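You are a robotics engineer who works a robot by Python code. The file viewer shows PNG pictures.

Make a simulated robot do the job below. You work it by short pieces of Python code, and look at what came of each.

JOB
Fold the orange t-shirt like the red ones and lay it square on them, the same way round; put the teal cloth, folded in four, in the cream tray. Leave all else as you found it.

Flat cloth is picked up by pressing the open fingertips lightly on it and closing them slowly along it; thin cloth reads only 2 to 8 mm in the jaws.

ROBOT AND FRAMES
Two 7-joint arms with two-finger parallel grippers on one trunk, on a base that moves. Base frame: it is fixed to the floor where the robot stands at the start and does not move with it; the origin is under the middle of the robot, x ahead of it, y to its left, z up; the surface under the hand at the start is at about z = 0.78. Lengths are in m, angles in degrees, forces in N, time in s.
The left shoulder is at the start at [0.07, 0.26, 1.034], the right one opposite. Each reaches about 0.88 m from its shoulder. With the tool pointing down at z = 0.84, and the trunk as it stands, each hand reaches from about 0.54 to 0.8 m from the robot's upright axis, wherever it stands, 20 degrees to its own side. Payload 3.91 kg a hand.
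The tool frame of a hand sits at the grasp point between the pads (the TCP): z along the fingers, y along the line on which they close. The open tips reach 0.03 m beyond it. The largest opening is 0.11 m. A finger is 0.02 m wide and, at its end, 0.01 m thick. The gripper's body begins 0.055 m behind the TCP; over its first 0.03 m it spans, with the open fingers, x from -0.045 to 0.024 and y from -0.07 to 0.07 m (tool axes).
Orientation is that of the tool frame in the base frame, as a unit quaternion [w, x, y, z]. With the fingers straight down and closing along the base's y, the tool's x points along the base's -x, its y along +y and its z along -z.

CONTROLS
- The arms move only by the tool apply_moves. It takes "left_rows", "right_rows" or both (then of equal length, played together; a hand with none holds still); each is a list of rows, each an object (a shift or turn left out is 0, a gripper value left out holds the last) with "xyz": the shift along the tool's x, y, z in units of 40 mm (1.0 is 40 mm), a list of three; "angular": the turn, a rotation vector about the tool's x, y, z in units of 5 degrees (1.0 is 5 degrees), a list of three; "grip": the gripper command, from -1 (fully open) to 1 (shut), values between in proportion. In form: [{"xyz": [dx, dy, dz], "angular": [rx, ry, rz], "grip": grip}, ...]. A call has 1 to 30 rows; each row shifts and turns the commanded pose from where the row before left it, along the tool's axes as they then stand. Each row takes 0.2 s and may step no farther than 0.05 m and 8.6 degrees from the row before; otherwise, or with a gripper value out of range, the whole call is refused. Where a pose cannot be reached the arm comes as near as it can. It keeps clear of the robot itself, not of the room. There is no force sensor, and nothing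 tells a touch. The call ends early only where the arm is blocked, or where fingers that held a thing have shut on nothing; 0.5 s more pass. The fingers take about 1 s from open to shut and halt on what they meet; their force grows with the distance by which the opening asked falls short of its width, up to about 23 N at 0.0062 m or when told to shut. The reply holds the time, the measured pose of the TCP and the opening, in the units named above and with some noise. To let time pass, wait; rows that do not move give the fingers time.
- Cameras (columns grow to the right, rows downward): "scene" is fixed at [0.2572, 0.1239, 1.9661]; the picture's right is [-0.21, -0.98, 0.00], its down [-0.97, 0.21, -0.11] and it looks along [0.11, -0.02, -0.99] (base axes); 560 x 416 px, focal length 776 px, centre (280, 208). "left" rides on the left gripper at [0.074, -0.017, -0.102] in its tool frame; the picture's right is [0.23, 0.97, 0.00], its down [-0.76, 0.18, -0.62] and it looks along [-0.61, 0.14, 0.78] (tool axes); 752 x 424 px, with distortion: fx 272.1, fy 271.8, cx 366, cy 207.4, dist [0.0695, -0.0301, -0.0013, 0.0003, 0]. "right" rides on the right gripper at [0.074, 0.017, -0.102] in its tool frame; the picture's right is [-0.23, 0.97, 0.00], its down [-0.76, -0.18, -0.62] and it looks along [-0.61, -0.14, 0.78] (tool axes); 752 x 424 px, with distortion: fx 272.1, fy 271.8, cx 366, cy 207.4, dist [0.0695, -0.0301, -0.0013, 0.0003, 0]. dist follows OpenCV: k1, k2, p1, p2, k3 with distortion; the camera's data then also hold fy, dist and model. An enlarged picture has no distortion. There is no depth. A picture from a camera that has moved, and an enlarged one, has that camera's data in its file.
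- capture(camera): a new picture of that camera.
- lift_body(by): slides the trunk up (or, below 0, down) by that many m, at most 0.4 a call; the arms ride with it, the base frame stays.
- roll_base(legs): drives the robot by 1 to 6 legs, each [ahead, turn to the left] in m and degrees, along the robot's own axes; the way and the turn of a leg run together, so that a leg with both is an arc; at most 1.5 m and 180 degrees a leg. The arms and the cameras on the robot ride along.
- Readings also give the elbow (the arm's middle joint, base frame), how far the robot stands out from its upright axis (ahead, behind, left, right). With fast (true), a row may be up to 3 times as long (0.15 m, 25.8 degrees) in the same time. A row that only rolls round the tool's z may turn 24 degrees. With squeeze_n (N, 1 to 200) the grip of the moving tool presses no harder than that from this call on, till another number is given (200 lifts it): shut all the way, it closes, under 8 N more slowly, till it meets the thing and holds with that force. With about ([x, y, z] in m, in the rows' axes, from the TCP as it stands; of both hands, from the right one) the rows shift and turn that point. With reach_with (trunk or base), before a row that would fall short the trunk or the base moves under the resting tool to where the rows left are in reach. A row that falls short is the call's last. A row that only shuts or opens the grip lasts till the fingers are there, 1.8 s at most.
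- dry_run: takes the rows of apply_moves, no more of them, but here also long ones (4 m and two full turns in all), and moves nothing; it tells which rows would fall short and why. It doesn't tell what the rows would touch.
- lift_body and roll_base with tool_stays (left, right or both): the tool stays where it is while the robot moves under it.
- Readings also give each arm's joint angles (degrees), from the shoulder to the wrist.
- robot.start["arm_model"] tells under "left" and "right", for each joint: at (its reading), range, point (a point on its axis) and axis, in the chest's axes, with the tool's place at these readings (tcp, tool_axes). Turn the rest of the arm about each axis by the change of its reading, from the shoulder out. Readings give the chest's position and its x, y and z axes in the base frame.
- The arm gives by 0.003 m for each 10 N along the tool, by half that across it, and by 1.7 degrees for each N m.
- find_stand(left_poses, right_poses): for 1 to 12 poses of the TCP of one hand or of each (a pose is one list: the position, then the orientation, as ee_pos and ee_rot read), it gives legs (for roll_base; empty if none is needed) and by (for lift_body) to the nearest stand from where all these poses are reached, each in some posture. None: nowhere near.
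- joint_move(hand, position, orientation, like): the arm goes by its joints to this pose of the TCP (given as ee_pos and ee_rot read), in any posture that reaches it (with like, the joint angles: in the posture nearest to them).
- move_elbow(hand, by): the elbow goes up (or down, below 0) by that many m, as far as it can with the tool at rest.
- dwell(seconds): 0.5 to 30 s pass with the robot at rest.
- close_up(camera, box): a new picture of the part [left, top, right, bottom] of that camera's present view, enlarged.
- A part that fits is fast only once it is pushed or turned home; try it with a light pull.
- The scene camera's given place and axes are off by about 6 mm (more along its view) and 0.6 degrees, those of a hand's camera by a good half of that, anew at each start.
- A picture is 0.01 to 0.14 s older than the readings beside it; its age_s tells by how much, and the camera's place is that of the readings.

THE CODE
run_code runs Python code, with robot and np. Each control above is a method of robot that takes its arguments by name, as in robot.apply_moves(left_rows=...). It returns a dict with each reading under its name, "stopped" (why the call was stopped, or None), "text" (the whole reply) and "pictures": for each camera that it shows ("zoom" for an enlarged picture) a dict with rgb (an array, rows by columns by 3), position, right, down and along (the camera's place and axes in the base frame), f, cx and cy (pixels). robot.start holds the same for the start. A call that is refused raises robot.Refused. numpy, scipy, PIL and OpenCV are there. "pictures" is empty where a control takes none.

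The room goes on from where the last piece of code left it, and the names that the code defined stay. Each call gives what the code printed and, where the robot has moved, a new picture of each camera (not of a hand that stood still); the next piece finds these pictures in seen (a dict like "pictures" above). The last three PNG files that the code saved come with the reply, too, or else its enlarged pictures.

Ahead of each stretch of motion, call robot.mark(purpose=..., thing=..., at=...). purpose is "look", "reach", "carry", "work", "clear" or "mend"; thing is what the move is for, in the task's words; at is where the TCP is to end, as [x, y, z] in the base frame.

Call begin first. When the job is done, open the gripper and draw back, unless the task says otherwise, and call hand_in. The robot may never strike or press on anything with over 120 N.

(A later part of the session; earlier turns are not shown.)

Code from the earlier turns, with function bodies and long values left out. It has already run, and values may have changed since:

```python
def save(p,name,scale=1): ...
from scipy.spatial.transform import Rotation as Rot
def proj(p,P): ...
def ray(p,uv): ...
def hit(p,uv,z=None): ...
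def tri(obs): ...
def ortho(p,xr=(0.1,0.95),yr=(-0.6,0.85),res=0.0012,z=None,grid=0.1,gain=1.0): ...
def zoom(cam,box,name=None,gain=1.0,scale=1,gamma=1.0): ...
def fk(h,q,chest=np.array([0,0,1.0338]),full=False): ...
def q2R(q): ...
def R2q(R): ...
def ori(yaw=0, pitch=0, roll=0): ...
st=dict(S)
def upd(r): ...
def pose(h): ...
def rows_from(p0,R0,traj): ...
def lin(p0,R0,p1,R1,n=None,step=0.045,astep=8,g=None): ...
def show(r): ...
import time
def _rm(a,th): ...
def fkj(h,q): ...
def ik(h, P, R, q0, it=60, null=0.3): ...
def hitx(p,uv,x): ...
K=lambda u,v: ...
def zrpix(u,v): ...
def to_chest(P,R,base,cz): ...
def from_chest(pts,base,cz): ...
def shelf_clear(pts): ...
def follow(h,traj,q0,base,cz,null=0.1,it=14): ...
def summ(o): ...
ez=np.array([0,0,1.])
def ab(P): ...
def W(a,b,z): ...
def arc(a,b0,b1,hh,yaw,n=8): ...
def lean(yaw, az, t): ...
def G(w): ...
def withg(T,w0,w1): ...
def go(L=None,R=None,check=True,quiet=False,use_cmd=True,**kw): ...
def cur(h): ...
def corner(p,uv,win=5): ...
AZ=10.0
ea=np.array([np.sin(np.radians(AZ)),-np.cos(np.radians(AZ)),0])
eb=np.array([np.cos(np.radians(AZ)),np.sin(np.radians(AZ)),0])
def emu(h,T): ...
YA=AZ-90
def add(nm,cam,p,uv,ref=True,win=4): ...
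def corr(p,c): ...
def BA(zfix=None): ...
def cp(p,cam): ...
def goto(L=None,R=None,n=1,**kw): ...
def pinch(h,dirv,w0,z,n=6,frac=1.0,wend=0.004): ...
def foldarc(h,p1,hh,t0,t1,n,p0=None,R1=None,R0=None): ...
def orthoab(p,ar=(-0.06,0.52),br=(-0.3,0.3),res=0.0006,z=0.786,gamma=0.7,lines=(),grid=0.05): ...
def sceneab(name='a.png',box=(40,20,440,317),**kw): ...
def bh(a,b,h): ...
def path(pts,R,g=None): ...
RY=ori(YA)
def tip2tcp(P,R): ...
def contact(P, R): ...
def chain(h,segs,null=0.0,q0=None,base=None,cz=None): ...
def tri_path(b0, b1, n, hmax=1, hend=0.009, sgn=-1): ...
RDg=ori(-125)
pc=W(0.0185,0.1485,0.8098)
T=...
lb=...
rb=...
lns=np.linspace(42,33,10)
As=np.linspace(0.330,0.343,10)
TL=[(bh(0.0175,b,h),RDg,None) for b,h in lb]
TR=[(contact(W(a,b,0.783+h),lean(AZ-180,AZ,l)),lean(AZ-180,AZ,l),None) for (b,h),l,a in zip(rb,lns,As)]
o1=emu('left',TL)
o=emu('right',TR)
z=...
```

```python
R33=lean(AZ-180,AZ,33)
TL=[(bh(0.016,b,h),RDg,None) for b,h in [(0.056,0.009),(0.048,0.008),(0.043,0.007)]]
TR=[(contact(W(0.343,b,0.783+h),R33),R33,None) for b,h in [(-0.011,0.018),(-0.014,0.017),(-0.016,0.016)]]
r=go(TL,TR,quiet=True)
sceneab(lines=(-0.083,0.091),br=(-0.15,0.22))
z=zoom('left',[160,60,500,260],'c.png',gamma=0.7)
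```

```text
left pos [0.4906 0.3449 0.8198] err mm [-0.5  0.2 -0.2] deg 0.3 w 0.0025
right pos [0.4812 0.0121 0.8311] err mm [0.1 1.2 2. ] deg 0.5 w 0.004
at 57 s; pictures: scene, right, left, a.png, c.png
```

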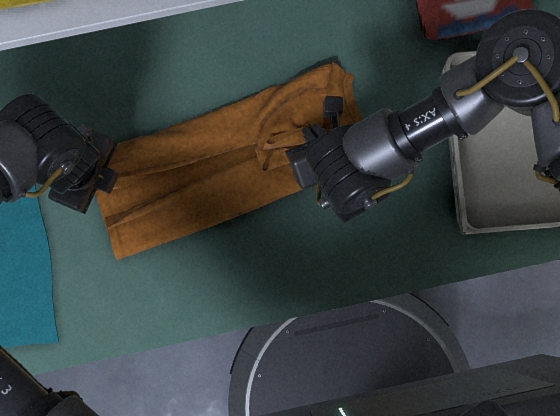

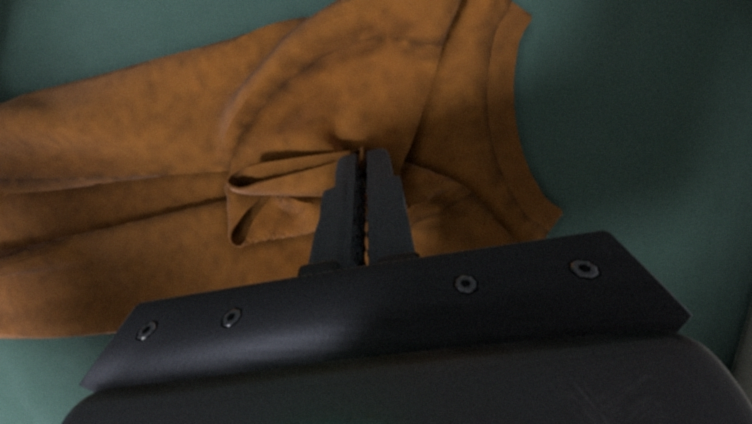

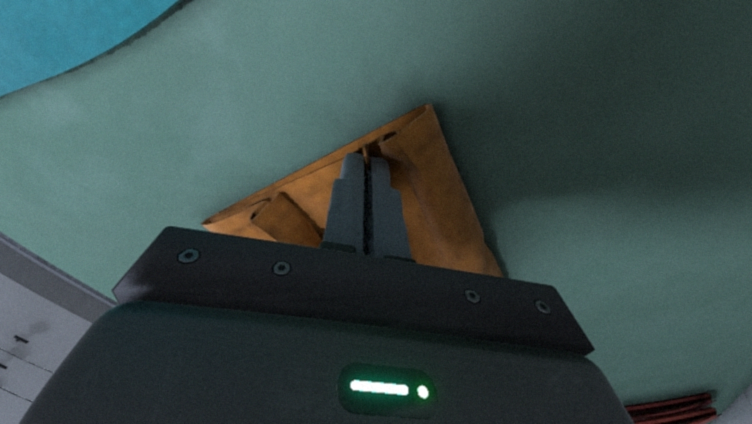

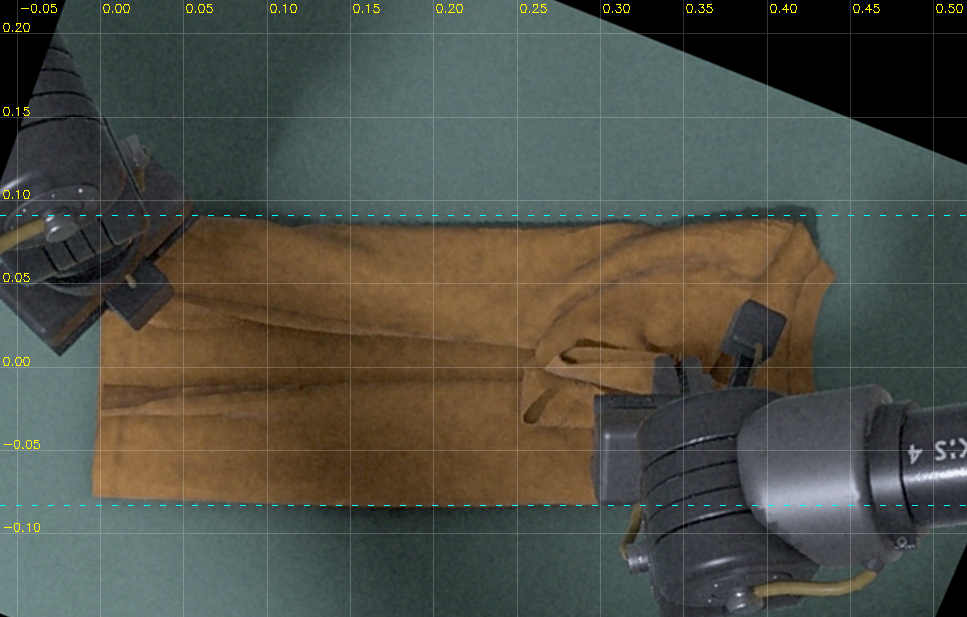

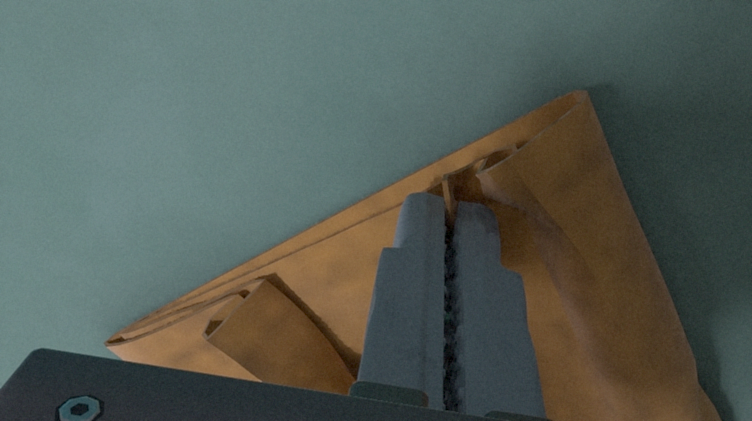

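```python
def halfpath(b,yaw,ln,a0,a1,n,ln_mid=None,hmax=0.17,A0=0.035,A1=0.405):
    T=[]
    for a in np.linspace(a0,a1,n):
        h=min(1.1*(a-A0),hmax,A1-a+0.012);l=ln if ln_mid is None else ln+(ln_mid-ln)*min(1,max(h,0)/0.1)
        R=lean(yaw,AZ,l);T.append((contact(W(a,b,0.783+max(h,0)),R),R,None))
    return T
def best(h,T,base,cz):
    res=[]
    for s in ([90,30,-120,90,-60,0,0],[70,0,-90,60,-40,-40,-60],[60,10,-90,100,-40,-70,100],[110,10,-130,100,-50,20,100],[110,10,-130,100,-50,20,-100]):
        P,R=to_chest(T[0][0],T[0][1],base,cz);q,e,mg,_=ik(h,P,R,s,it=40)
        if e<0.002:
            o=follow(h,T,q,base,cz,null=0.03);res.append((max(x[1] for x in o)>0.002,-min(min(x[2] for x in o),10)-100*min(min(x[3] for x in o),0.04),summ(o)))
    return min(res)[2] if res else 'none                        '
t0=time.time()
for bx in (0,-0.08):
 for cz in (1.13,1.22):
  for hd in (20,30,40):
    for ln in (0,25):
        b=(bx,0,hd)
        print('1st',b,cz,ln,'R',best('right',halfpath(0.068,AZ-180,ln,0.035,0.2,5,25),b,cz),'| L',best('left',halfpath(-0.062,AZ,ln,0.035,0.2,5,25),b,cz))
print(time.time()-t0)
```

```text
1st (0, 0, 20) 1.13 0 R none                         | L err 0.084 mg   0 shelf 0.099
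1st (0, 0, 20) 1.13 25 R none                         | L none                        
1st (0, 0, 30) 1.13 0 R err 0.000 mg   4 shelf 0.002 | L err 0.052 mg   0 shelf 0.127
1st (0, 0, 30) 1.13 25 R err 0.000 mg   4 shelf -0.002 | L err 0.052 mg   0 shelf 0.127
1st (0, 0, 40) 1.13 0 R err 0.000 mg   6 shelf -0.028 | L err 0.019 mg   0 shelf 0.155
1st (0, 0, 40) 1.13 25 R err 0.000 mg   6 shelf -0.028 | L err 0.019 mg   0 shelf 0.155
1st (0, 0, 20) 1.22 0 R none                         | L err 0.078 mg   0 shelf 0.113
1st (0, 0, 20) 1.22 25 R err 0.046 mg   0 shelf 0.043 | L err 0.069 mg   0 shelf 0.196
1st (0, 0, 30) 1.22 0 R err 0.000 mg   0 shelf -0.015 | L err 0.047 mg   0 shelf 0.135
1st (0, 0, 30) 1.22 25 R err 0.000 mg   2 shelf -0.026 | L err 0.047 mg   0 shelf 0.135
1st (0, 0, 40) 1.22 0 R err 0.000 mg   3 shelf -0.055 | L err 0.014 mg   0 shelf 0.161
1st (0, 0, 40) 1.22 25 R err 0.000 mg   2 shelf -0.056 | L err 0.014 mg   0 shelf 0.161
1st (-0.08, 0, 20) 1.13 0 R none                         | L err 0.031 mg   0 shelf 0.145
1st (-0.08, 0, 20) 1.13 25 R err 0.054 mg   0 shelf 0.042 | L err 0.031 mg   0 shelf 0.145
1st (-0.08, 0, 30) 1.13 0 R err 0.070 mg   0 shelf 0.072 | L err 0.000 mg   0 shelf 0.172
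1st (-0.08, 0, 30) 1.13 25 R err 0.000 mg   2 shelf 0.045 | L err 0.000 mg   0 shelf 0.172
1st (-0.08, 0, 40) 1.13 0 R err 0.000 mg   4 shelf 0.026 | L err 0.001 mg   0 shelf 0.173
1st (-0.08, 0, 40) 1.13 25 R err 0.000 mg   3 shelf 0.025 | L err 0.001 mg   0 shelf 0.173
1st (-0.08, 0, 20) 1.22 0 R none                         | L err 0.026 mg   0 shelf 0.151
1st (-0.08, 0, 20) 1.22 25 R none                         | L err 0.026 mg   0 shelf 0.151
1st (-0.08, 0, 30) 1.22 0 R none                         | L err 0.000 mg   2 shelf 0.172
1st (-0.08, 0, 30) 1.22 25 R err 0.000 mg   2 shelf 0.037 | L err 0.000 mg   2 shelf 0.172
1st (-0.08, 0, 40) 1.22 0 R err 0.000 mg   6 shelf 0.006 | L err 0.003 mg   0 shelf 0.174
1st (-0.08, 0, 40) 1.22 25 R err 0.000 mg   2 shelf 0.002 | L err 0.003 mg   0 shelf 0.174
3.843129873275757
at 57 s; pictures: none, as the robot has not moved
```

```python
def segd(p1,p2,q1,q2):
    t=np.linspace(0,1,7)[:,None];A=p1+(p2-p1)*t;B=q1+(q2-q1)*t
    return np.linalg.norm(A[:,None]-B[None],axis=2).min()
def solve(h,P,R,base,cz):
    Pc,Rc=to_chest(P,R,base,cz);bst=None
    for s in ([95,25,-120,90,-55,0,0],[70,0,-90,60,-40,-40,0]):
        for j7 in ((110,-70) if h=='left' else (-110,70)):
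            s=list(s);s[6]=j7
            q,e,mg,pts=ik(h,Pc,Rc,s,it=24,null=0.2)
            if e<0.002:
                w=from_chest(pts,base,cz);sc=min(mg/200,shelf_clear(w))
                if bst is None or sc>bst[0]:bst=(sc,q,mg,shelf_clear(w))
                break
    return bst
def sc_pair(a,h,lnb,lna,base,cz,far='right',db=0):
    out=[]
    for hand in('left','right'):
        b=(0.068 if hand==far else -0.062)+db
        R=lean(AZ-180 if hand==far else AZ,AZ,lnb);R=Rot.from_rotvec(-eb*np.radians(lna))*R
        s=solve(hand,tip2tcp(W(a,b,0.783+h),R),R,base,cz)
        if s is None:return -1
        out.append(s[0])
    return min(out)
print((Rot.from_rotvec(-eb*np.radians(20))*ori(AZ)).apply([0,0,1])@ea)
t0=time.time()
for cz in (1.08,1.22):
  for bx,by in [(-0.1,0),(-0.15,0),(-0.1,-0.1),(-0.05,-0.15),(-0.15,0.12),(-0.2,0.12)]:
    line=''
    for hd in (10,20,30,40,50,60):
        line+=' %6.3f'%sc_pair(0.03,0,0,0,(bx,by,hd),cz)
    line+=' | mid'
    for hd in (0,10,20,30,40):
        line+=' %6.3f'%sc_pair(0.22,0.15,15,0,(bx,by,hd),cz)
    line+=' | end'
    for hd in (-20,-10,0,10,20):
        line+=' %6.3f'%sc_pair(0.405,0.015,0,0,(bx,by,hd),cz)
    print(cz,bx,by,line)
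print(time.time()-t0)
```

```text
0.34202014332566877
1.08 -0.1 0  -1.000 -1.000  0.028  0.011 -1.000 -1.000 | mid -1.000  0.007  0.000  0.017 -1.000 | end -1.000 -1.000 -1.000 -1.000 -1.000
1.08 -0.15 0  -1.000 -1.000 -1.000 -1.000 -1.000 -1.000 | mid -1.000 -1.000  0.020 -1.000 -1.000 | end -1.000 -1.000 -1.000 -1.000 -1.000
1.08 -0.1 -0.1  -1.000 -1.000 -1.000 -1.000 -1.000 -1.000 | mid -1.000 -1.000  0.002  0.020  0.009 | end -1.000 -1.000 -1.000 -1.000 -1.000
1.08 -0.05 -0.15  -1.000 -1.000 -1.000 -1.000  0.009 -1.000 | mid -1.000 -1.000 -1.000  0.020  0.020 | end -1.000 -1.000 -1.000  0.000  0.034
1.08 -0.15 0.12  -1.000  0.034 -1.000 -1.000 -1.000 -1.000 | mid  0.010  0.000 -1.000 -1.000 -1.000 | end -1.000 -1.000 -1.000 -1.000 -1.000
1.08 -0.2 0.12  -1.000 -1.000 -1.000 -1.000 -1.000 -1.000 | mid  0.004 -1.000 -1.000 -1.000 -1.000 | end -1.000 -1.000 -1.000 -1.000 -1.000
1.22 -0.1 0  -1.000 -1.000 -1.000  0.004 -1.000 -1.000 | mid -1.000  0.012  0.000  0.017 -1.000 | end -1.000 -1.000  0.026 -1.000 -1.000
1.22 -0.15 0  -1.000 -1.000 -1.000 -1.000 -1.000 -1.000 | mid -1.000  0.004  0.020 -1.000 -1.000 | end -1.000 -1.000 -1.000 -1.000 -1.000
1.22 -0.1 -0.1  -1.000 -1.000 -1.000 -1.000 -1.000 -1.000 | mid -1.000 -1.000  0.020  0.020  0.013 | end -1.000 -1.000 -1.000  0.035 -1.000
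1.22 -0.05 -0.15  -1.000 -1.000 -1.000 -1.000 -1.000 -1.000 | mid -1.000 -1.000  0.001  0.020  0.016 | end -1.000 -1.000 -1.000  0.032  0.033
1.22 -0.15 0.12  -1.000 -1.000 -1.000 -1.000 -1.000 -1.000 | mid  0.020  0.007 -1.000 -1.000 -1.000 | end -1.000 -1.000 -1.000 -1.000 -1.000
1.22 -0.2 0.12  -1.000 -1.000 -1.000 -1.000 -1.000 -1.000 | mid  0.010  0.007 -1.000 -1.000 -1.000 | end -1.000 -1.000 -1.000 -1.000 -1.000
5.620889186859131
at 57 s; pictures: none, as the robot has not moved
```

```python
TL=[(bh(0.016,0.043,h),RDg,G(w)) for h,w in [(0.007,0.012),(0.008,0.02),(0.012,0.024),(0.025,0.03),(0.04,0.04)]]
TR=[(contact(W(0.343,b,0.783+h),R33),R33,G(w)) for b,h,w in [(-0.016,0.016,0.012),(-0.016,0.017,0.024),(-0.02,0.024,0.032),(-0.028,0.04,0.036),(-0.04,0.06,0.04)]]
robot.mark(purpose='clear',thing='orange t-shirt: let go of the far side',at=TR[-1][0].tolist())
r=go(TL,TR)
sceneab(lines=(-0.083,0.087),br=(-0.15,0.22))
z=zoom('left',[160,60,500,260],'c.png',gamma=0.7)
save(orthoab(cp(z,'left'),ar=(-0.04,0.12),br=(-0.1,0.12),res=0.0003,z=0.787,grid=0.02),'b.png')
```

```text
left pos [0.4907 0.3444 0.8531] err mm [-0.4 -0.3  0.1] deg 0.3 w 0.0405
right pos [0.4566 0.0083 0.8745] err mm [-0.9  1.6  1.4] deg 0.4 w 0.0399
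   left q [95.5, 43.8, -122.9, 102.9, -60.5, -2.2, 22.1] elb [0.362, 0.503, 1.235]
   right q [93.2, -9.4, -120.8, 112.4, -72.5, -39.7, 24.0] elb [0.439, -0.172, 1.229]
   base [0.0003, 0.0005, 0.0] chest [0.0004, -0.0, 1.2242] t 59.9
at 60 s; pictures: scene, right, left, a.png, c.png, b.png
```

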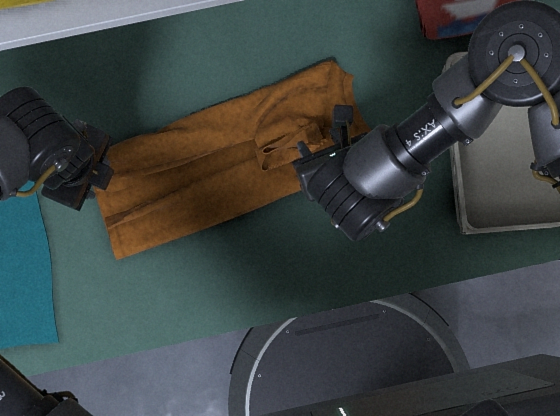

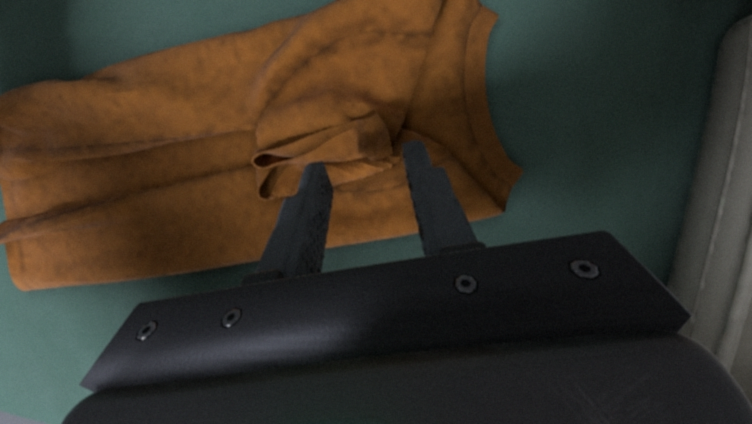

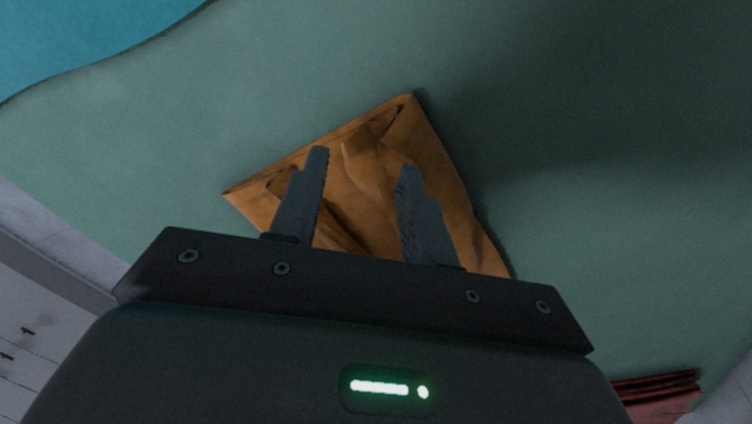

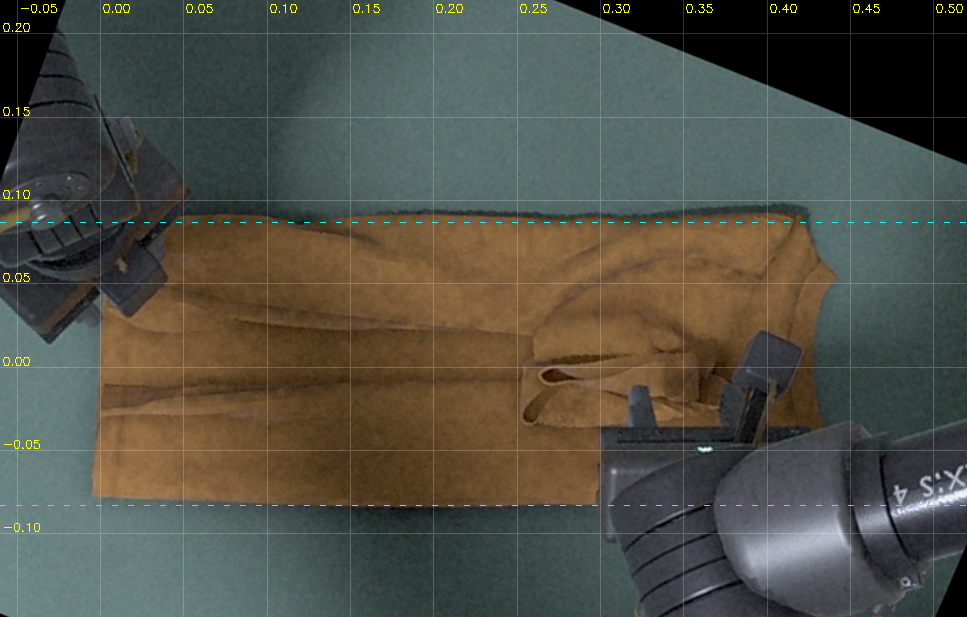

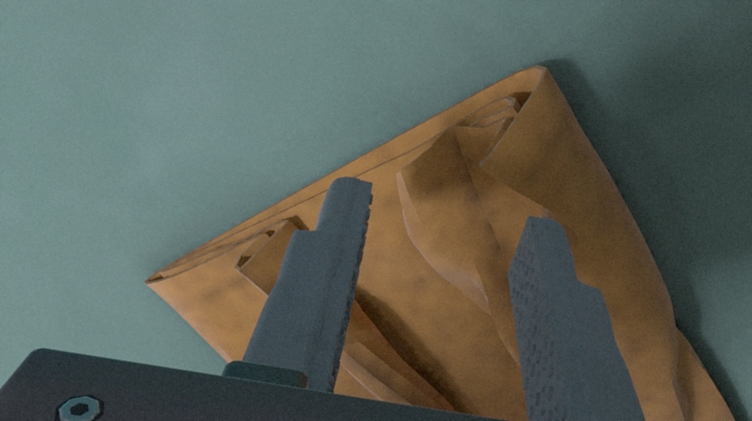

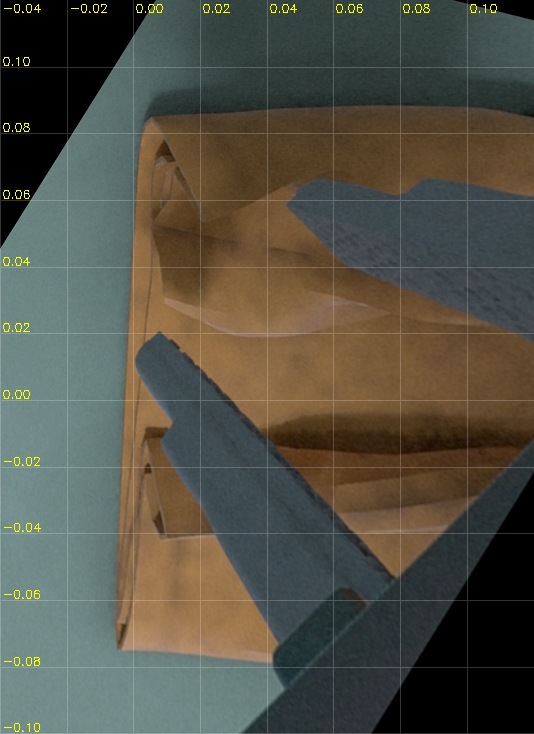

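```python
def spheres(h,P,R,w):
    s=1 if h=='right' else -1;M=R.as_matrix();L=[]
    for y in (-0.05,-0.017,0.017,0.05):
        for z in (-0.075,-0.11):L.append(np.r_[P+M@[0,y,z],0.031])
    L.append(np.r_[P+M@[-0.03,0,-0.085],0.024]);L.append(np.r_[P+M@[0.08,0.017*s,-0.105],0.024]);L.append(np.r_[P+M@[0,0,-0.02],0.02])
    L.append(np.r_[P+M@[0,0,-0.145],0.043]);L.append(np.r_[w[5],0.052])
    for t in (0.25,0.5,0.75):L.append(np.r_[w[5]+(w[3]-w[5])*t,0.047])
    L.append(np.r_[w[3],0.062])
    return np.array(L)
def hh_clear(A,B): return (np.linalg.norm(A[:,None,:3]-B[None,:,:3],axis=2)-A[:,None,3]-B[None,:,3]).min()
def shelf_s(A):
    dx=0.567-A[:,0];dz=1.18-A[:,2]
    d=np.where((dx>0)|(dz>0),np.hypot(np.maximum(dx,0),np.maximum(dz,0)),np.maximum(dx,dz));return (d-A[:,3]).min()
def chest_s(A,base,cz):
    Pc=Rot.from_euler('z',-base[2],degrees=True).apply(A[:,:3]-np.array([base[0],base[1],cz]))
    d=np.abs(Pc-np.array([0.0,0,-0.05]))-np.array([0.15,0.18,0.2]);return (np.linalg.norm(np.maximum(d,0),axis=1)-A[:,3]).min()
def evalpair(seq,q0=None,null=0.03,verbose=False):
    # seq: list of (poseL,poseR,base,cz)
    q={} if q0 is None else dict(q0);out=[]
    for (PL,PR,base,cz) in seq:
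        S_={};row=[]
        for h,T in(('left',PL),('right',PR)):
            Pc,Rc=to_chest(T[0],T[1],base,cz)
            if h not in q:
                c=[ik(h,Pc,Rc,[95,20,-120,90,-55,0,j],it=24,null=0.15) for j in ((100,-80) if h=='left' else (-100,80))]
                qq,e,mg,pts=min(c,key=lambda x:x[1]-1e-5*x[2])
            else: qq,e,mg,pts=ik(h,Pc,Rc,q[h],it=12,null=null)
            q[h]=qq;S_[h]=spheres(h,np.array(T[0]),T[1],from_chest(pts,base,cz));row+=[e,mg,shelf_s(S_[h]),chest_s(S_[h],base,cz)]
        row.append(hh_clear(S_['left'],S_['right']));out.append(row)
        if verbose:print('L e%.3f m%3.0f sh%.3f ch%.3f | R e%.3f m%3.0f sh%.3f ch%.3f | hh %.3f'%tuple(row),q['left'].round().astype(int),q['right'].round().astype(int))
    return np.array(out),q
def score(o):
    return min(o[:,[1,5]].min()/300,o[:,[2,6]].min()-0.005,o[:,8].min()+0.02,o[:,[3,7]].min())-3*o[:,[0,4]].max()+0.1*np.minimum(o[:,[1,5]],10).mean()/300
def TA(yaw,lb,la,pre=0):
    return Rot.from_rotvec(-eb*np.radians(la)+ea*np.radians(lb))*ori(yaw)
print(TA(0,20,0).apply([0,0,1])@eb,TA(0,0,20).apply([0,0,1])@ea)
def search(f,x0,sig,T=50,seed=0):
    rs=np.random.RandomState(seed);x=np.array(x0,float);fx=f(x);t0=time.time();s=1.0;n=0
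    while time.time()-t0<T:
        y=x+s*np.array(sig)*rs.randn(len(x))*(rs.rand(len(x))<0.4);fy=f(y);n+=1
        if fy>fx:x,fx=y,fy;s=min(1.2,s*1.3)
        else:s=max(0.15,s*0.97)
    return x,fx,n
def half_seq(x):
    bx,by,h0,h1,cz,yl,yr,ll,lr,lbm_l,lam_l,lbm_r,lam_r,lbe_l,lae_l,lbe_r,lae_r,dbm=x
    bx=min(bx,0.0);seq=[]
    def Rs(y,l,lb,la,t): return Rot.from_rotvec((-eb*np.radians(la)+ea*np.radians(lb))*t)*lean(y,y,l)
    for a,hh,t,u,hd in [(0.025,0,0,0,h0),(0.12,0.10,0.5,0,h0),(0.21,0.15,1,0,h0),(0.21,0.15,1,0,(h0+h1)/2),(0.21,0.15,1,0,h1),(0.31,0.10,1,0.5,h1),(0.405,0.015,1,1,h1)]:
        ps=[]
        for b,y,l,lb,la in((-0.06,AZ+yl,ll,lbm_l+(lbe_l-lbm_l)*u,lam_l+(lae_l-lam_l)*u),(0.068,AZ+yr,lr,lbm_r+(lbe_r-lbm_r)*u,lam_r+(lae_r-lam_r)*u)):
            R=Rs(y,l,lb,la,t)
            if b>0:R=R*Rot.from_euler('z',180,degrees=True)
            ps.append((tip2tcp(W(a,b+dbm*hh/0.15,0.783+hh),R),R))
        seq.append((ps[0],ps[1],(bx,by,hd),cz))
    return seq
def fh(x):
    pen=np.maximum(np.abs(x[5:17])-35,0).sum()*0.002+max(0,abs(x[17])-0.04)
    return score(evalpair(half_seq(x))[0])-pen
x0=[-0.1,0,30,5,1.12,0,0,0,0,0,0,10,0,0,15,0,0,-0.03]
sig=[0.03,0.0,5,5,0.04,10,10,10,10,10,10,10,10,10,10,10,10,0.015]
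xh,fx,n=search(fh,x0,sig,T=45);print(xh.round(3),fx,n);evalpair(half_seq(xh),verbose=True);
```

```text
0.3420201433256687 0.34202014332566877
[-7.6000e-02  0.0000e+00  1.9389e+01  3.6530e+00  1.0500e+00 -9.8420e+00
  6.6660e+00 -2.1410e+01  3.5341e+01 -1.2898e+01  1.5807e+01  9.2430e+00
 -1.1000e+00  8.1070e+00  1.7545e+01  2.7937e+01  4.0630e+00 -1.1000e-02] -0.026568975129311664 961
L e0.000 m  6 sh0.163 ch0.230 | R e0.000 m  0 sh0.209 ch0.194 | hh -0.047 [ 107   -1 -132   64  -78   47  127] [ 88 -23 -90  40 -73 -34 -29]
L e0.000 m  1 sh0.071 ch0.191 | R e0.000 m  7 sh0.120 ch0.212 | hh -0.048 [ 116  -16 -146   54  -76   81  120] [ 109   -7 -104   81  -77  -19    1]
L e0.000 m  0 sh0.028 ch0.174 | R e0.000 m  4 sh0.088 ch0.218 | hh -0.048 [ 119  -21 -147   50  -49   98  146] [ 116    6 -104  102  -80  -21    8]
L e0.000 m  9 sh0.028 ch0.190 | R e0.000 m 10 sh0.088 ch0.203 | hh -0.048 [ 121   -8 -138   62  -61   86  141] [ 116   -3 -104   93  -74  -20    0]
L e0.000 m 11 sh0.028 ch0.216 | R e0.000 m 12 sh0.088 ch0.192 | hh -0.048 [ 120    7 -127   73  -73   74  142] [ 115  -11 -103   83  -69  -18   -8]
L e0.000 m 11 sh0.062 ch0.225 | R e0.000 m 17 sh0.139 ch0.221 | hh -0.034 [ 110    3 -108   71  -73   51  155] [ 111    0 -111  102  -67  -38   -2]
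L e0.000 m 10 sh0.135 ch0.223 | R e0.000 m 23 sh0.135 ch0.256 | hh -0.034 [ 101   -8 -106   65  -66   33  162] [ 100   11 -124  108  -50  -62  -15]
at 60 s; pictures: none, as the robot has not moved
```

```python
def pick_seq(x,AF=0.24,half=0.062):
    bx,by,h0,cz,yl,yr,ll,lr,ex,ey,pe,mx,my,rm,h1=x
    bx=min(bx,0.0);seq=[]
    C0=W(AF,0.003,0.79);C1=np.array([mx,my,0.92]);C2=np.array([ex,ey,1.03])
    for t,hd in ((0,h0),(0.2,h0),(0.4,h0),(0.6,h0),(0.8,h0),(1,h0),(1,(h0+h1)/2),(1,h1)):
        C=C0+(C1-C0)*t*2 if t<0.5 else C1+(C2-C1)*(t-0.5)*2
        rot=np.interp(t,[0,0.5,1],[0,rm,-98]);Rz=Rot.from_euler('z',rot,degrees=True);ps=[]
        for s,y,l in((-1,AZ+yl,ll),(1,AZ+yr,lr)):
            R=lean(y,y,l*(1-t))
            if s>0:R=R*Rot.from_euler('z',180,degrees=True)
            R=Rz*Rot.from_rotvec(eb*np.radians(pe*t))*R
            ps.append((tip2tcp(C+Rz.apply(eb)*s*half,R),R))
        seq.append((ps[0],ps[1],(bx,by,hd),cz))
    return seq
def fp(x):
    pen=np.maximum(np.abs(x[4:8])-30,0).sum()*0.002+max(0,abs(x[10])-70)*0.002
    return score(evalpair(pick_seq(x))[0])-pen
x0=[-0.1,0,20,1.12,0,0,0,0,0.45,0.05,40,0.45,0.08,-40,5]
sig=[0.03,0.0,5,0.04,10,10,10,10,0.03,0.03,10,0.02,0.03,10,5]
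xp,fx,n=search(fp,x0,sig,T=50);print(xp.round(3).tolist(),fx,n);evalpair(pick_seq(xp),verbose=True);
```

```text
[-0.05, 0.0, 20.574, 1.15, -22.892, -14.8, 22.935, -17.272, 0.531, 0.03, 46.679, 0.486, 0.091, -47.555, -3.55] 0.017058560790433174 1036
L e0.000 m 15 sh0.221 ch0.198 | R e0.000 m 10 sh0.059 ch0.234 | hh 0.097 [  86   -2 -102  100  -69  -27  156] [  94   -5 -137   44  -59   52   -8]
L e0.000 m 10 sh0.188 ch0.220 | R e0.000 m 20 sh0.020 ch0.274 | hh 0.082 [  96   -5 -102   99  -74  -13  139] [  95   19 -107   74  -64   23   12]
L e0.000 m  7 sh0.163 ch0.217 | R e0.000 m 22 sh0.024 ch0.303 | hh 0.066 [ 105   -8 -103   98  -77   -5  123] [ 96  34 -97  99 -62   5  39]
L e0.000 m  8 sh0.125 ch0.195 | R e0.000 m 18 sh0.037 ch0.271 | hh 0.051 [ 114  -12 -106   98  -76   -4  106] [101  41 -94 118 -66 -12  68]
L e0.000 m 10 sh0.094 ch0.178 | R e0.000 m  4 sh0.044 ch0.214 | hh 0.036 [ 119  -13 -108   97  -72   -9   88] [ 111   36 -100  131  -80  -24  107]
L e0.000 m 13 sh0.062 ch0.177 | R e0.000 m  4 sh0.057 ch0.181 | hh 0.020 [ 122  -10 -108   98  -63  -19   69] [ 132   16 -124  136  -80  -20  148]
L e0.000 m 14 sh0.062 ch0.191 | R e0.000 m 10 sh0.057 ch0.196 | hh 0.020 [ 123    0 -111  111  -70  -21   81] [ 128    7 -118  123  -74  -20  135]
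L e0.000 m  8 sh0.062 ch0.201 | R e0.000 m 15 sh0.057 ch0.183 | hh 0.020 [ 127   10 -116  124  -76  -22   95] [ 125   -2 -113  110  -69  -20  122]
at 60 s; pictures: none, as the robot has not moved
```

```python
def half_one(n=16,a0=0.022,a1=0.378,hend=0.024,hmax=0.16,lb=10,la=20,b=0.006,b1=0.004):
    T=[]
    for i,a in enumerate(np.linspace(a0,a1,n+1)[1:]):
        u=(i+1)/n;h=min(1.15*(a-a0),hmax,a1-a+hend)
        R=TA(YA,lb*min(1,h/0.1),la*u)
        T.append((tip2tcp(W(a,b+(b1-b)*u,0.785+h),R),R,None))
    return T
TL=lin(*cur('left'),W(0.022,0.006,0.835),RY,n=7,g=G(0.054))
Rw=ori(-175)
TR=lin(*cur('right'),[0.42,-0.25,0.95],Rw,n=7,g=G(0.04))
TR=[(p+ez*0.02*np.sin(np.pi*(i+1)/7),R,g) for i,(p,R,g) in enumerate(TR)]
b=st['robot x, y, heading'];cz=st['chest position'][2]
def q_now(): return {h:np.array(st[h+'_joint angles']) for h in('left','right')}
def pairemu(TL,TR,verbose=True,null=0.0):
    n=max(len(TL or []),len(TR or []));b=st['robot x, y, heading'];cz=st['chest position'][2]
    f=lambda T,h,i:(cur(h) if not T else T[min(i,len(T)-1)])
    o,q=evalpair([(f(TL,'left',i),f(TR,'right',i),b,cz) for i in range(n)],q0=q_now(),null=null,verbose=verbose)
    print('min: err %.3f margin %.0f shelf %.3f chest %.3f hh %.3f'%(o[:,[0,4]].max(),o[:,[1,5]].min(),o[:,[2,6]].min(),o[:,[3,7]].min(),o[:,8].min()))
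    return o
o=pairemu(TL+[(W(0.022,0.006,0.813),RY,None)]+half_one(),TR)
```

```text
L e0.000 m 23 sh0.098 ch0.316 | R e0.000 m 12 sh0.059 ch0.161 | hh 0.255 [  95   44 -122  104  -61   -3   29] [  96   -3 -119  119  -72  -34   22]
L e0.000 m 23 sh0.103 ch0.306 | R e0.000 m 14 sh0.058 ch0.169 | hh 0.289 [  94   44 -122  105  -61   -4   36] [  99    4 -117  124  -70  -29   19]
L e0.000 m 22 sh0.108 ch0.296 | R e0.000 m 15 sh0.063 ch0.178 | hh 0.321 [  93   45 -121  106  -62   -5   43] [ 101   11 -116  127  -69  -23   15]
L e0.000 m 22 sh0.113 ch0.287 | R e0.000 m 15 sh0.074 ch0.188 | hh 0.353 [  93   45 -120  106  -62   -6   50] [ 103   18 -115  129  -68  -17   11]
L e0.000 m 22 sh0.117 ch0.279 | R e0.000 m 14 sh0.088 ch0.198 | hh 0.385 [  92   45 -120  107  -62   -7   57] [ 105   25 -116  130  -67  -11    5]
L e0.000 m 22 sh0.122 ch0.271 | R e0.000 m 15 sh0.106 ch0.210 | hh 0.418 [  91   45 -119  108  -62   -8   64] [ 106   31 -117  129  -67   -5   -1]
L e0.000 m 21 sh0.126 ch0.264 | R e0.000 m 16 sh0.100 ch0.227 | hh 0.451 [  90   46 -119  109  -63   -9   71] [ 107   37 -118  128  -68    0   -7]
L e0.000 m 24 sh0.132 ch0.267 | R e0.000 m 16 sh0.100 ch0.227 | hh 0.452 [  88   45 -119  107  -60  -10   70] [ 107   37 -118  128  -68    0   -7]
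L e0.000 m 22 sh0.126 ch0.252 | R e0.000 m 16 sh0.100 ch0.227 | hh 0.432 [  90   44 -118  112  -62  -12   75] [ 107   37 -118  128  -68    0   -7]
L e0.000 m 20 sh0.119 ch0.240 | R e0.000 m 16 sh0.100 ch0.227 | hh 0.413 [  93   43 -116  116  -64  -13   80] [ 107   37 -118  128  -68    0   -7]
L e0.000 m 19 sh0.112 ch0.230 | R e0.000 m 16 sh0.100 ch0.227 | hh 0.391 [  96   41 -115  120  -65  -14   86] [ 107   37 -118  128  -68    0   -7]
L e0.000 m 17 sh0.105 ch0.223 | R e0.000 m 16 sh0.100 ch0.227 | hh 0.369 [  98   39 -113  123  -67  -15   91] [ 107   37 -118  128  -68    0   -7]
L e0.000 m 16 sh0.092 ch0.222 | R e0.000 m 16 sh0.100 ch0.227 | hh 0.349 [ 101   37 -111  124  -68  -11   95] [ 107   37 -118  128  -68    0   -7]
L e0.000 m 16 sh0.082 ch0.223 | R e0.000 m 16 sh0.100 ch0.227 | hh 0.331 [ 104   35 -109  125  -68   -8   98] [ 107   37 -118  128  -68    0   -7]
L e0.000 m 16 sh0.078 ch0.225 | R e0.000 m 16 sh0.100 ch0.227 | hh 0.312 [ 104   32 -108  124  -68   -8  100] [ 107   37 -118  128  -68    0   -7]
L e0.000 m 17 sh0.075 ch0.228 | R e0.000 m 16 sh0.100 ch0.227 | hh 0.293 [ 103   30 -107  122  -67   -8  101] [ 107   37 -118  128  -68    0   -7]
L e0.000 m 18 sh0.072 ch0.231 | R e0.000 m 16 sh0.100 ch0.227 | hh 0.274 [ 102   27 -107  121  -66   -8  102] [ 107   37 -118  128  -68    0   -7]
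L e0.000 m 19 sh0.070 ch0.235 | R e0.000 m 16 sh0.100 ch0.227 | hh 0.256 [ 102   25 -106  119  -65   -9  103] [ 107   37 -118  128  -68    0   -7]
L e0.000 m 21 sh0.074 ch0.238 | R e0.000 m 16 sh0.100 ch0.227 | hh 0.238 [  98   22 -107  116  -63  -12  102] [ 107   37 -118  128  -68    0   -7]
L e0.000 m 23 sh0.069 ch0.241 | R e0.000 m 16 sh0.100 ch0.227 | hh 0.219 [  95   20 -107  113  -61  -14  101] [ 107   37 -118  128  -68    0   -7]
L e0.000 m 25 sh0.065 ch0.246 | R e0.000 m 16 sh0.100 ch0.227 | hh 0.204 [  92   17 -107  109  -59  -15   98] [ 107   37 -118  128  -68    0   -7]
L e0.000 m 28 sh0.062 ch0.255 | R e0.000 m 16 sh0.100 ch0.227 | hh 0.193 [  89   15 -108  103  -56  -14   95] [ 107   37 -118  128  -68    0   -7]
L e0.000 m 31 sh0.061 ch0.260 | R e0.000 m 16 sh0.100 ch0.227 | hh 0.184 [  86   12 -108   97  -53  -12   91] [ 107   37 -118  128  -68    0   -7]
L e0.000 m 33 sh0.062 ch0.253 | R e0.000 m 16 sh0.100 ch0.227 | hh 0.176 [  83   10 -108   91  -51  -10   88] [ 107   37 -118  128  -68    0   -7]
min: err 0.000 margin 12 shelf 0.058 chest 0.161 hh 0.176
at 60 s; pictures: none, as the robot has not moved
```

```python
robot.mark(purpose='reach',thing='orange t-shirt, hem',at=W(0.022,0.006,0.813).tolist())
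r=go(TL,TR)
sceneab(lines=(-0.083,0.087),br=(-0.15,0.22))
z=zoom('left',[200,50,540,240],'c.png',gamma=0.7)
save(orthoab(cp(z,'left'),ar=(-0.04,0.12),br=(-0.1,0.12),res=0.0003,z=0.788,grid=0.02),'b.png')
```

```text
left pos [0.4553 0.3316 0.8356] err mm [-0.4 -0.8  0.6] deg 0.3 w 0.0546
right pos [ 0.4193 -0.249   0.9507] err mm [-0.7  1.   0.7] deg 0.4 w 0.0399
   left q [90.1, 45.9, -117.9, 109.2, -63.4, -8.5, 71.2] elb [0.353, 0.513, 1.21]
   right q [108.7, 36.1, -120.1, 128.4, -65.9, 0.2, -6.5] elb [0.38, -0.461, 1.312]
   base [0.0003, 0.0005, 0.0] chest [0.0003, 0.0003, 1.2235] t 62.4
at 62 s; pictures: scene, right, left, a.png, c.png, b.png
```

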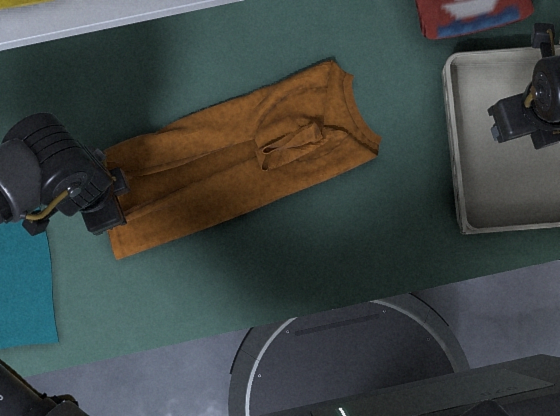

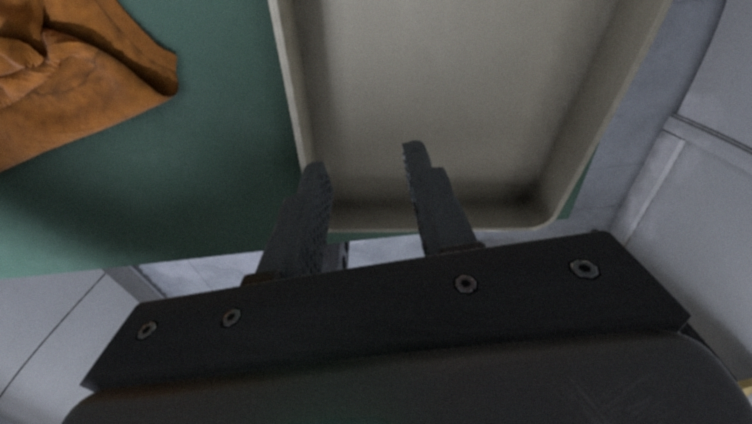

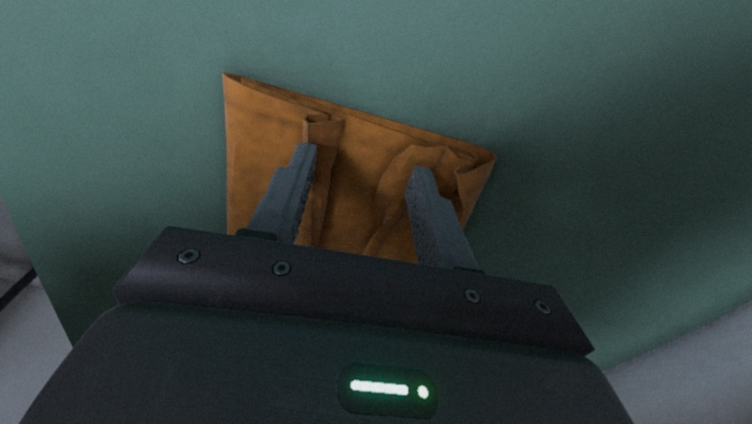

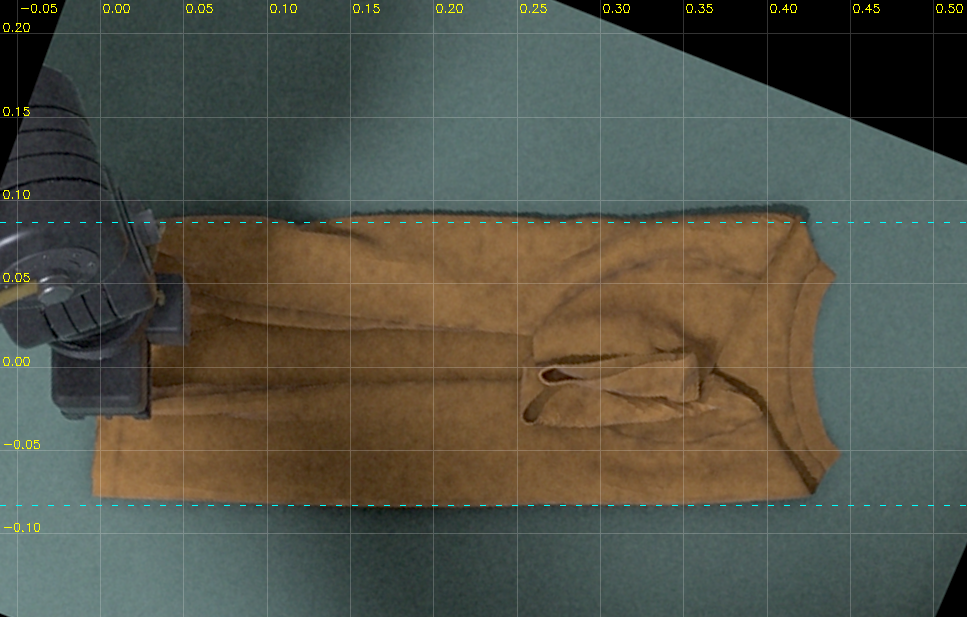

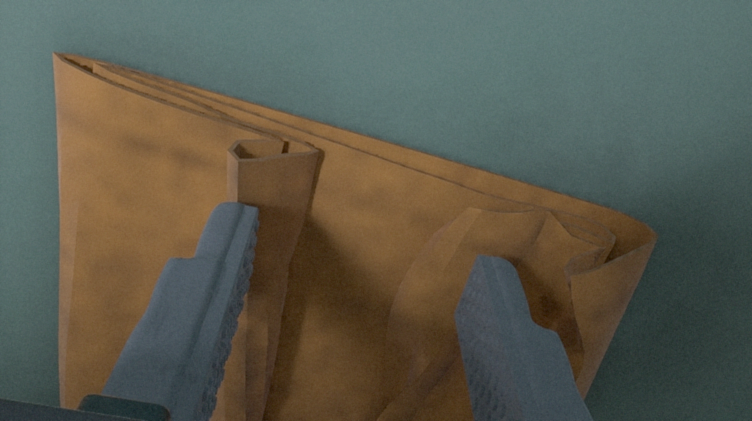

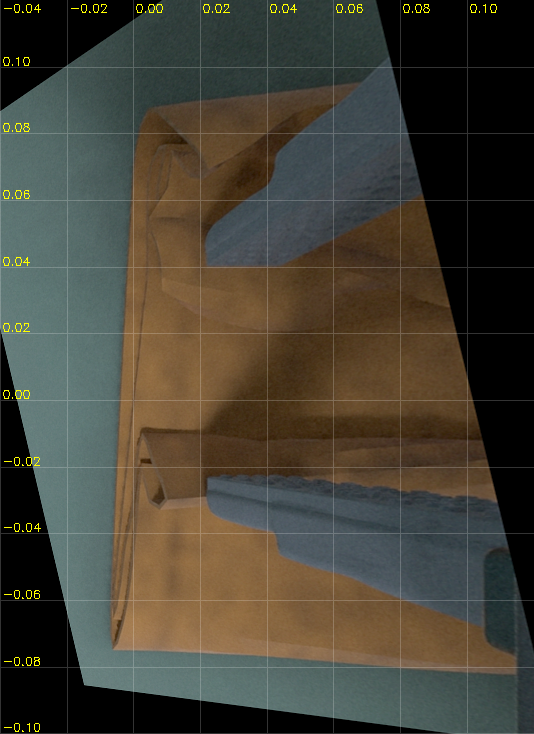

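```python
pc=W(0.024,0.007,0.8125)
T=[(pc+ez*0.012,RY,G(0.061)),(pc+ez*0.002,RY,G(0.061)),(pc,RY,G(0.061))]+[(pc,RY,G(w)) for w in (0.054,0.047,0.04,0.033,0.026,0.019,0.012,0.005,0,0)]
robot.mark(purpose='work',thing='orange t-shirt: pinch the hem',at=pc.tolist())
r=go(T,None,quiet=True)
z=zoom('left',[220,50,520,240],'c.png',gamma=0.7)
```

```text
left pos [0.4557 0.329  0.8151] err mm [-1.4 -1.6  2.6] deg 0.2 w 0.0029
at 67 s; pictures: scene, left, c.png
```

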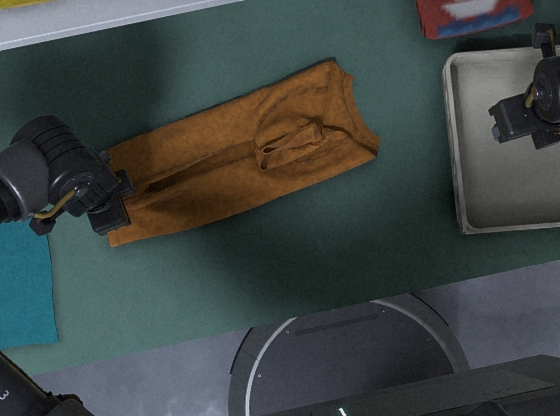

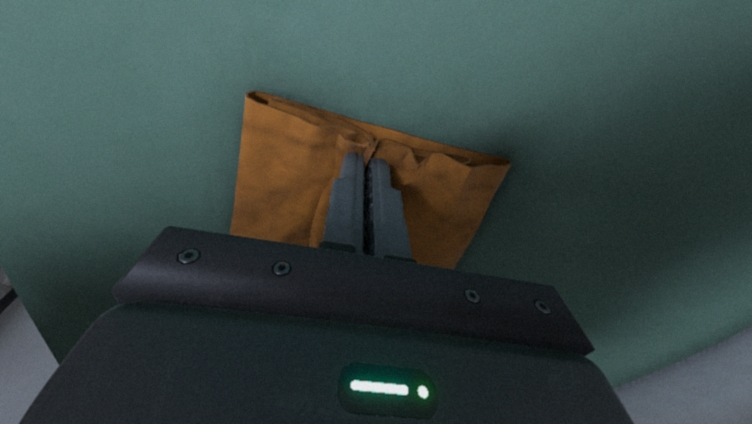

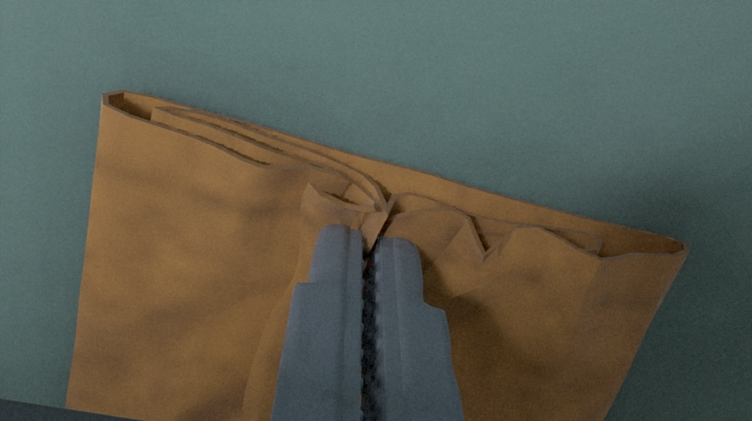

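```python
HF=half_one(a0=0.024,b=0.007,hmax=0.14)
robot.mark(purpose='work',thing='orange t-shirt: fold the hem up to the shoulders',at=HF[-1][0].tolist())
r=go(HF[:4],None,quiet=True)
z=zoom('left',[180,20,560,260],'c.png',gamma=0.7)
z=zoom('scene',[60,60,300,280],'a.png',gamma=0.7,scale=1.5)
```

```text
left pos [0.4654 0.2445 0.916 ] err mm [-0.7 -0.5 -0.2] deg 0.4 w 0.0027
at 69 s; pictures: scene, left, c.png, a.png
```

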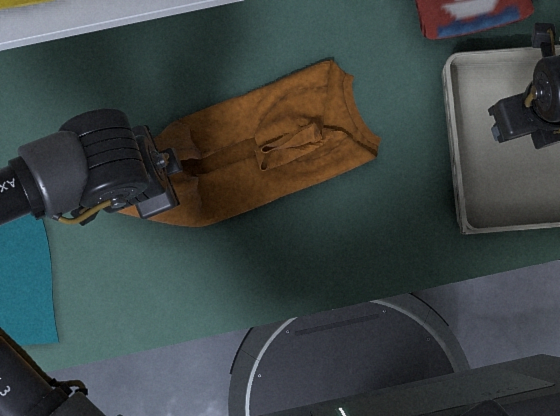

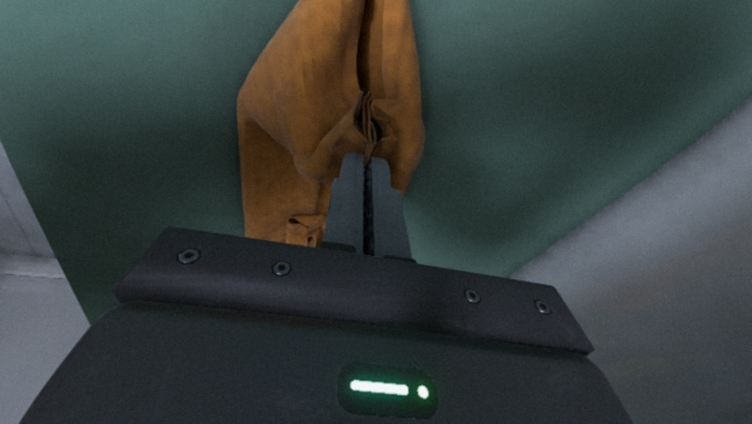

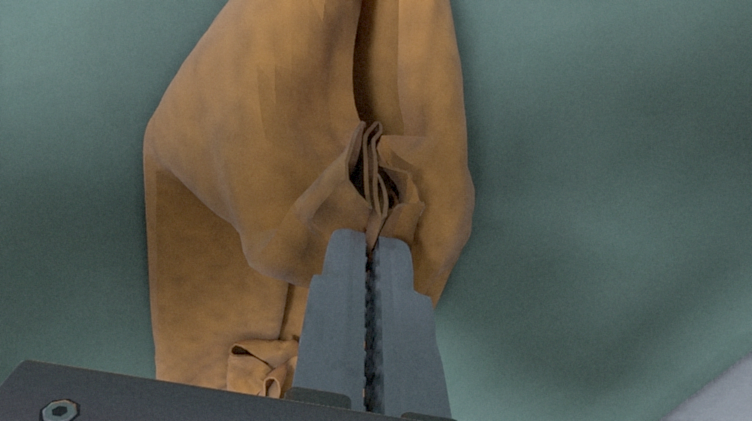

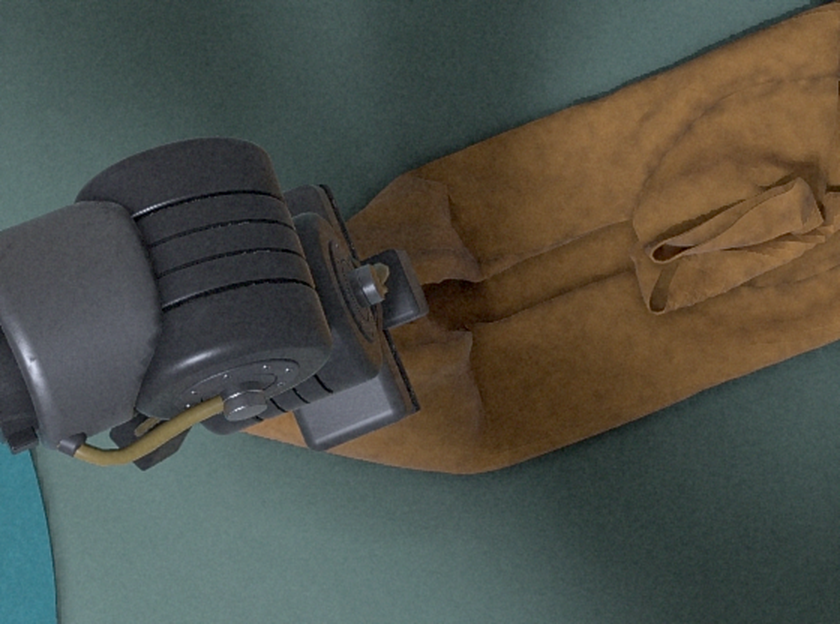

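```python
T=[HF[2],HF[1],HF[0],(W(0.032,0.007,0.828),RY,None),(W(0.024,0.007,0.819),RY,None)]
robot.mark(purpose='mend',thing='orange t-shirt: lay the hem back down',at=T[-1][0].tolist())
r=go(T,None,quiet=True)
z=zoom('left',[180,20,560,260],'c.png',gamma=0.7)
sceneab(lines=(-0.083,0.087),br=(-0.15,0.22))
import os;print(os.cpu_count())
```

```text
left pos [0.4553 0.3302 0.8191] err mm [-1.8 -0.4  0.1] deg 0.3 w 0.0027
2
at 70 s; pictures: scene, left, c.png, a.png
```

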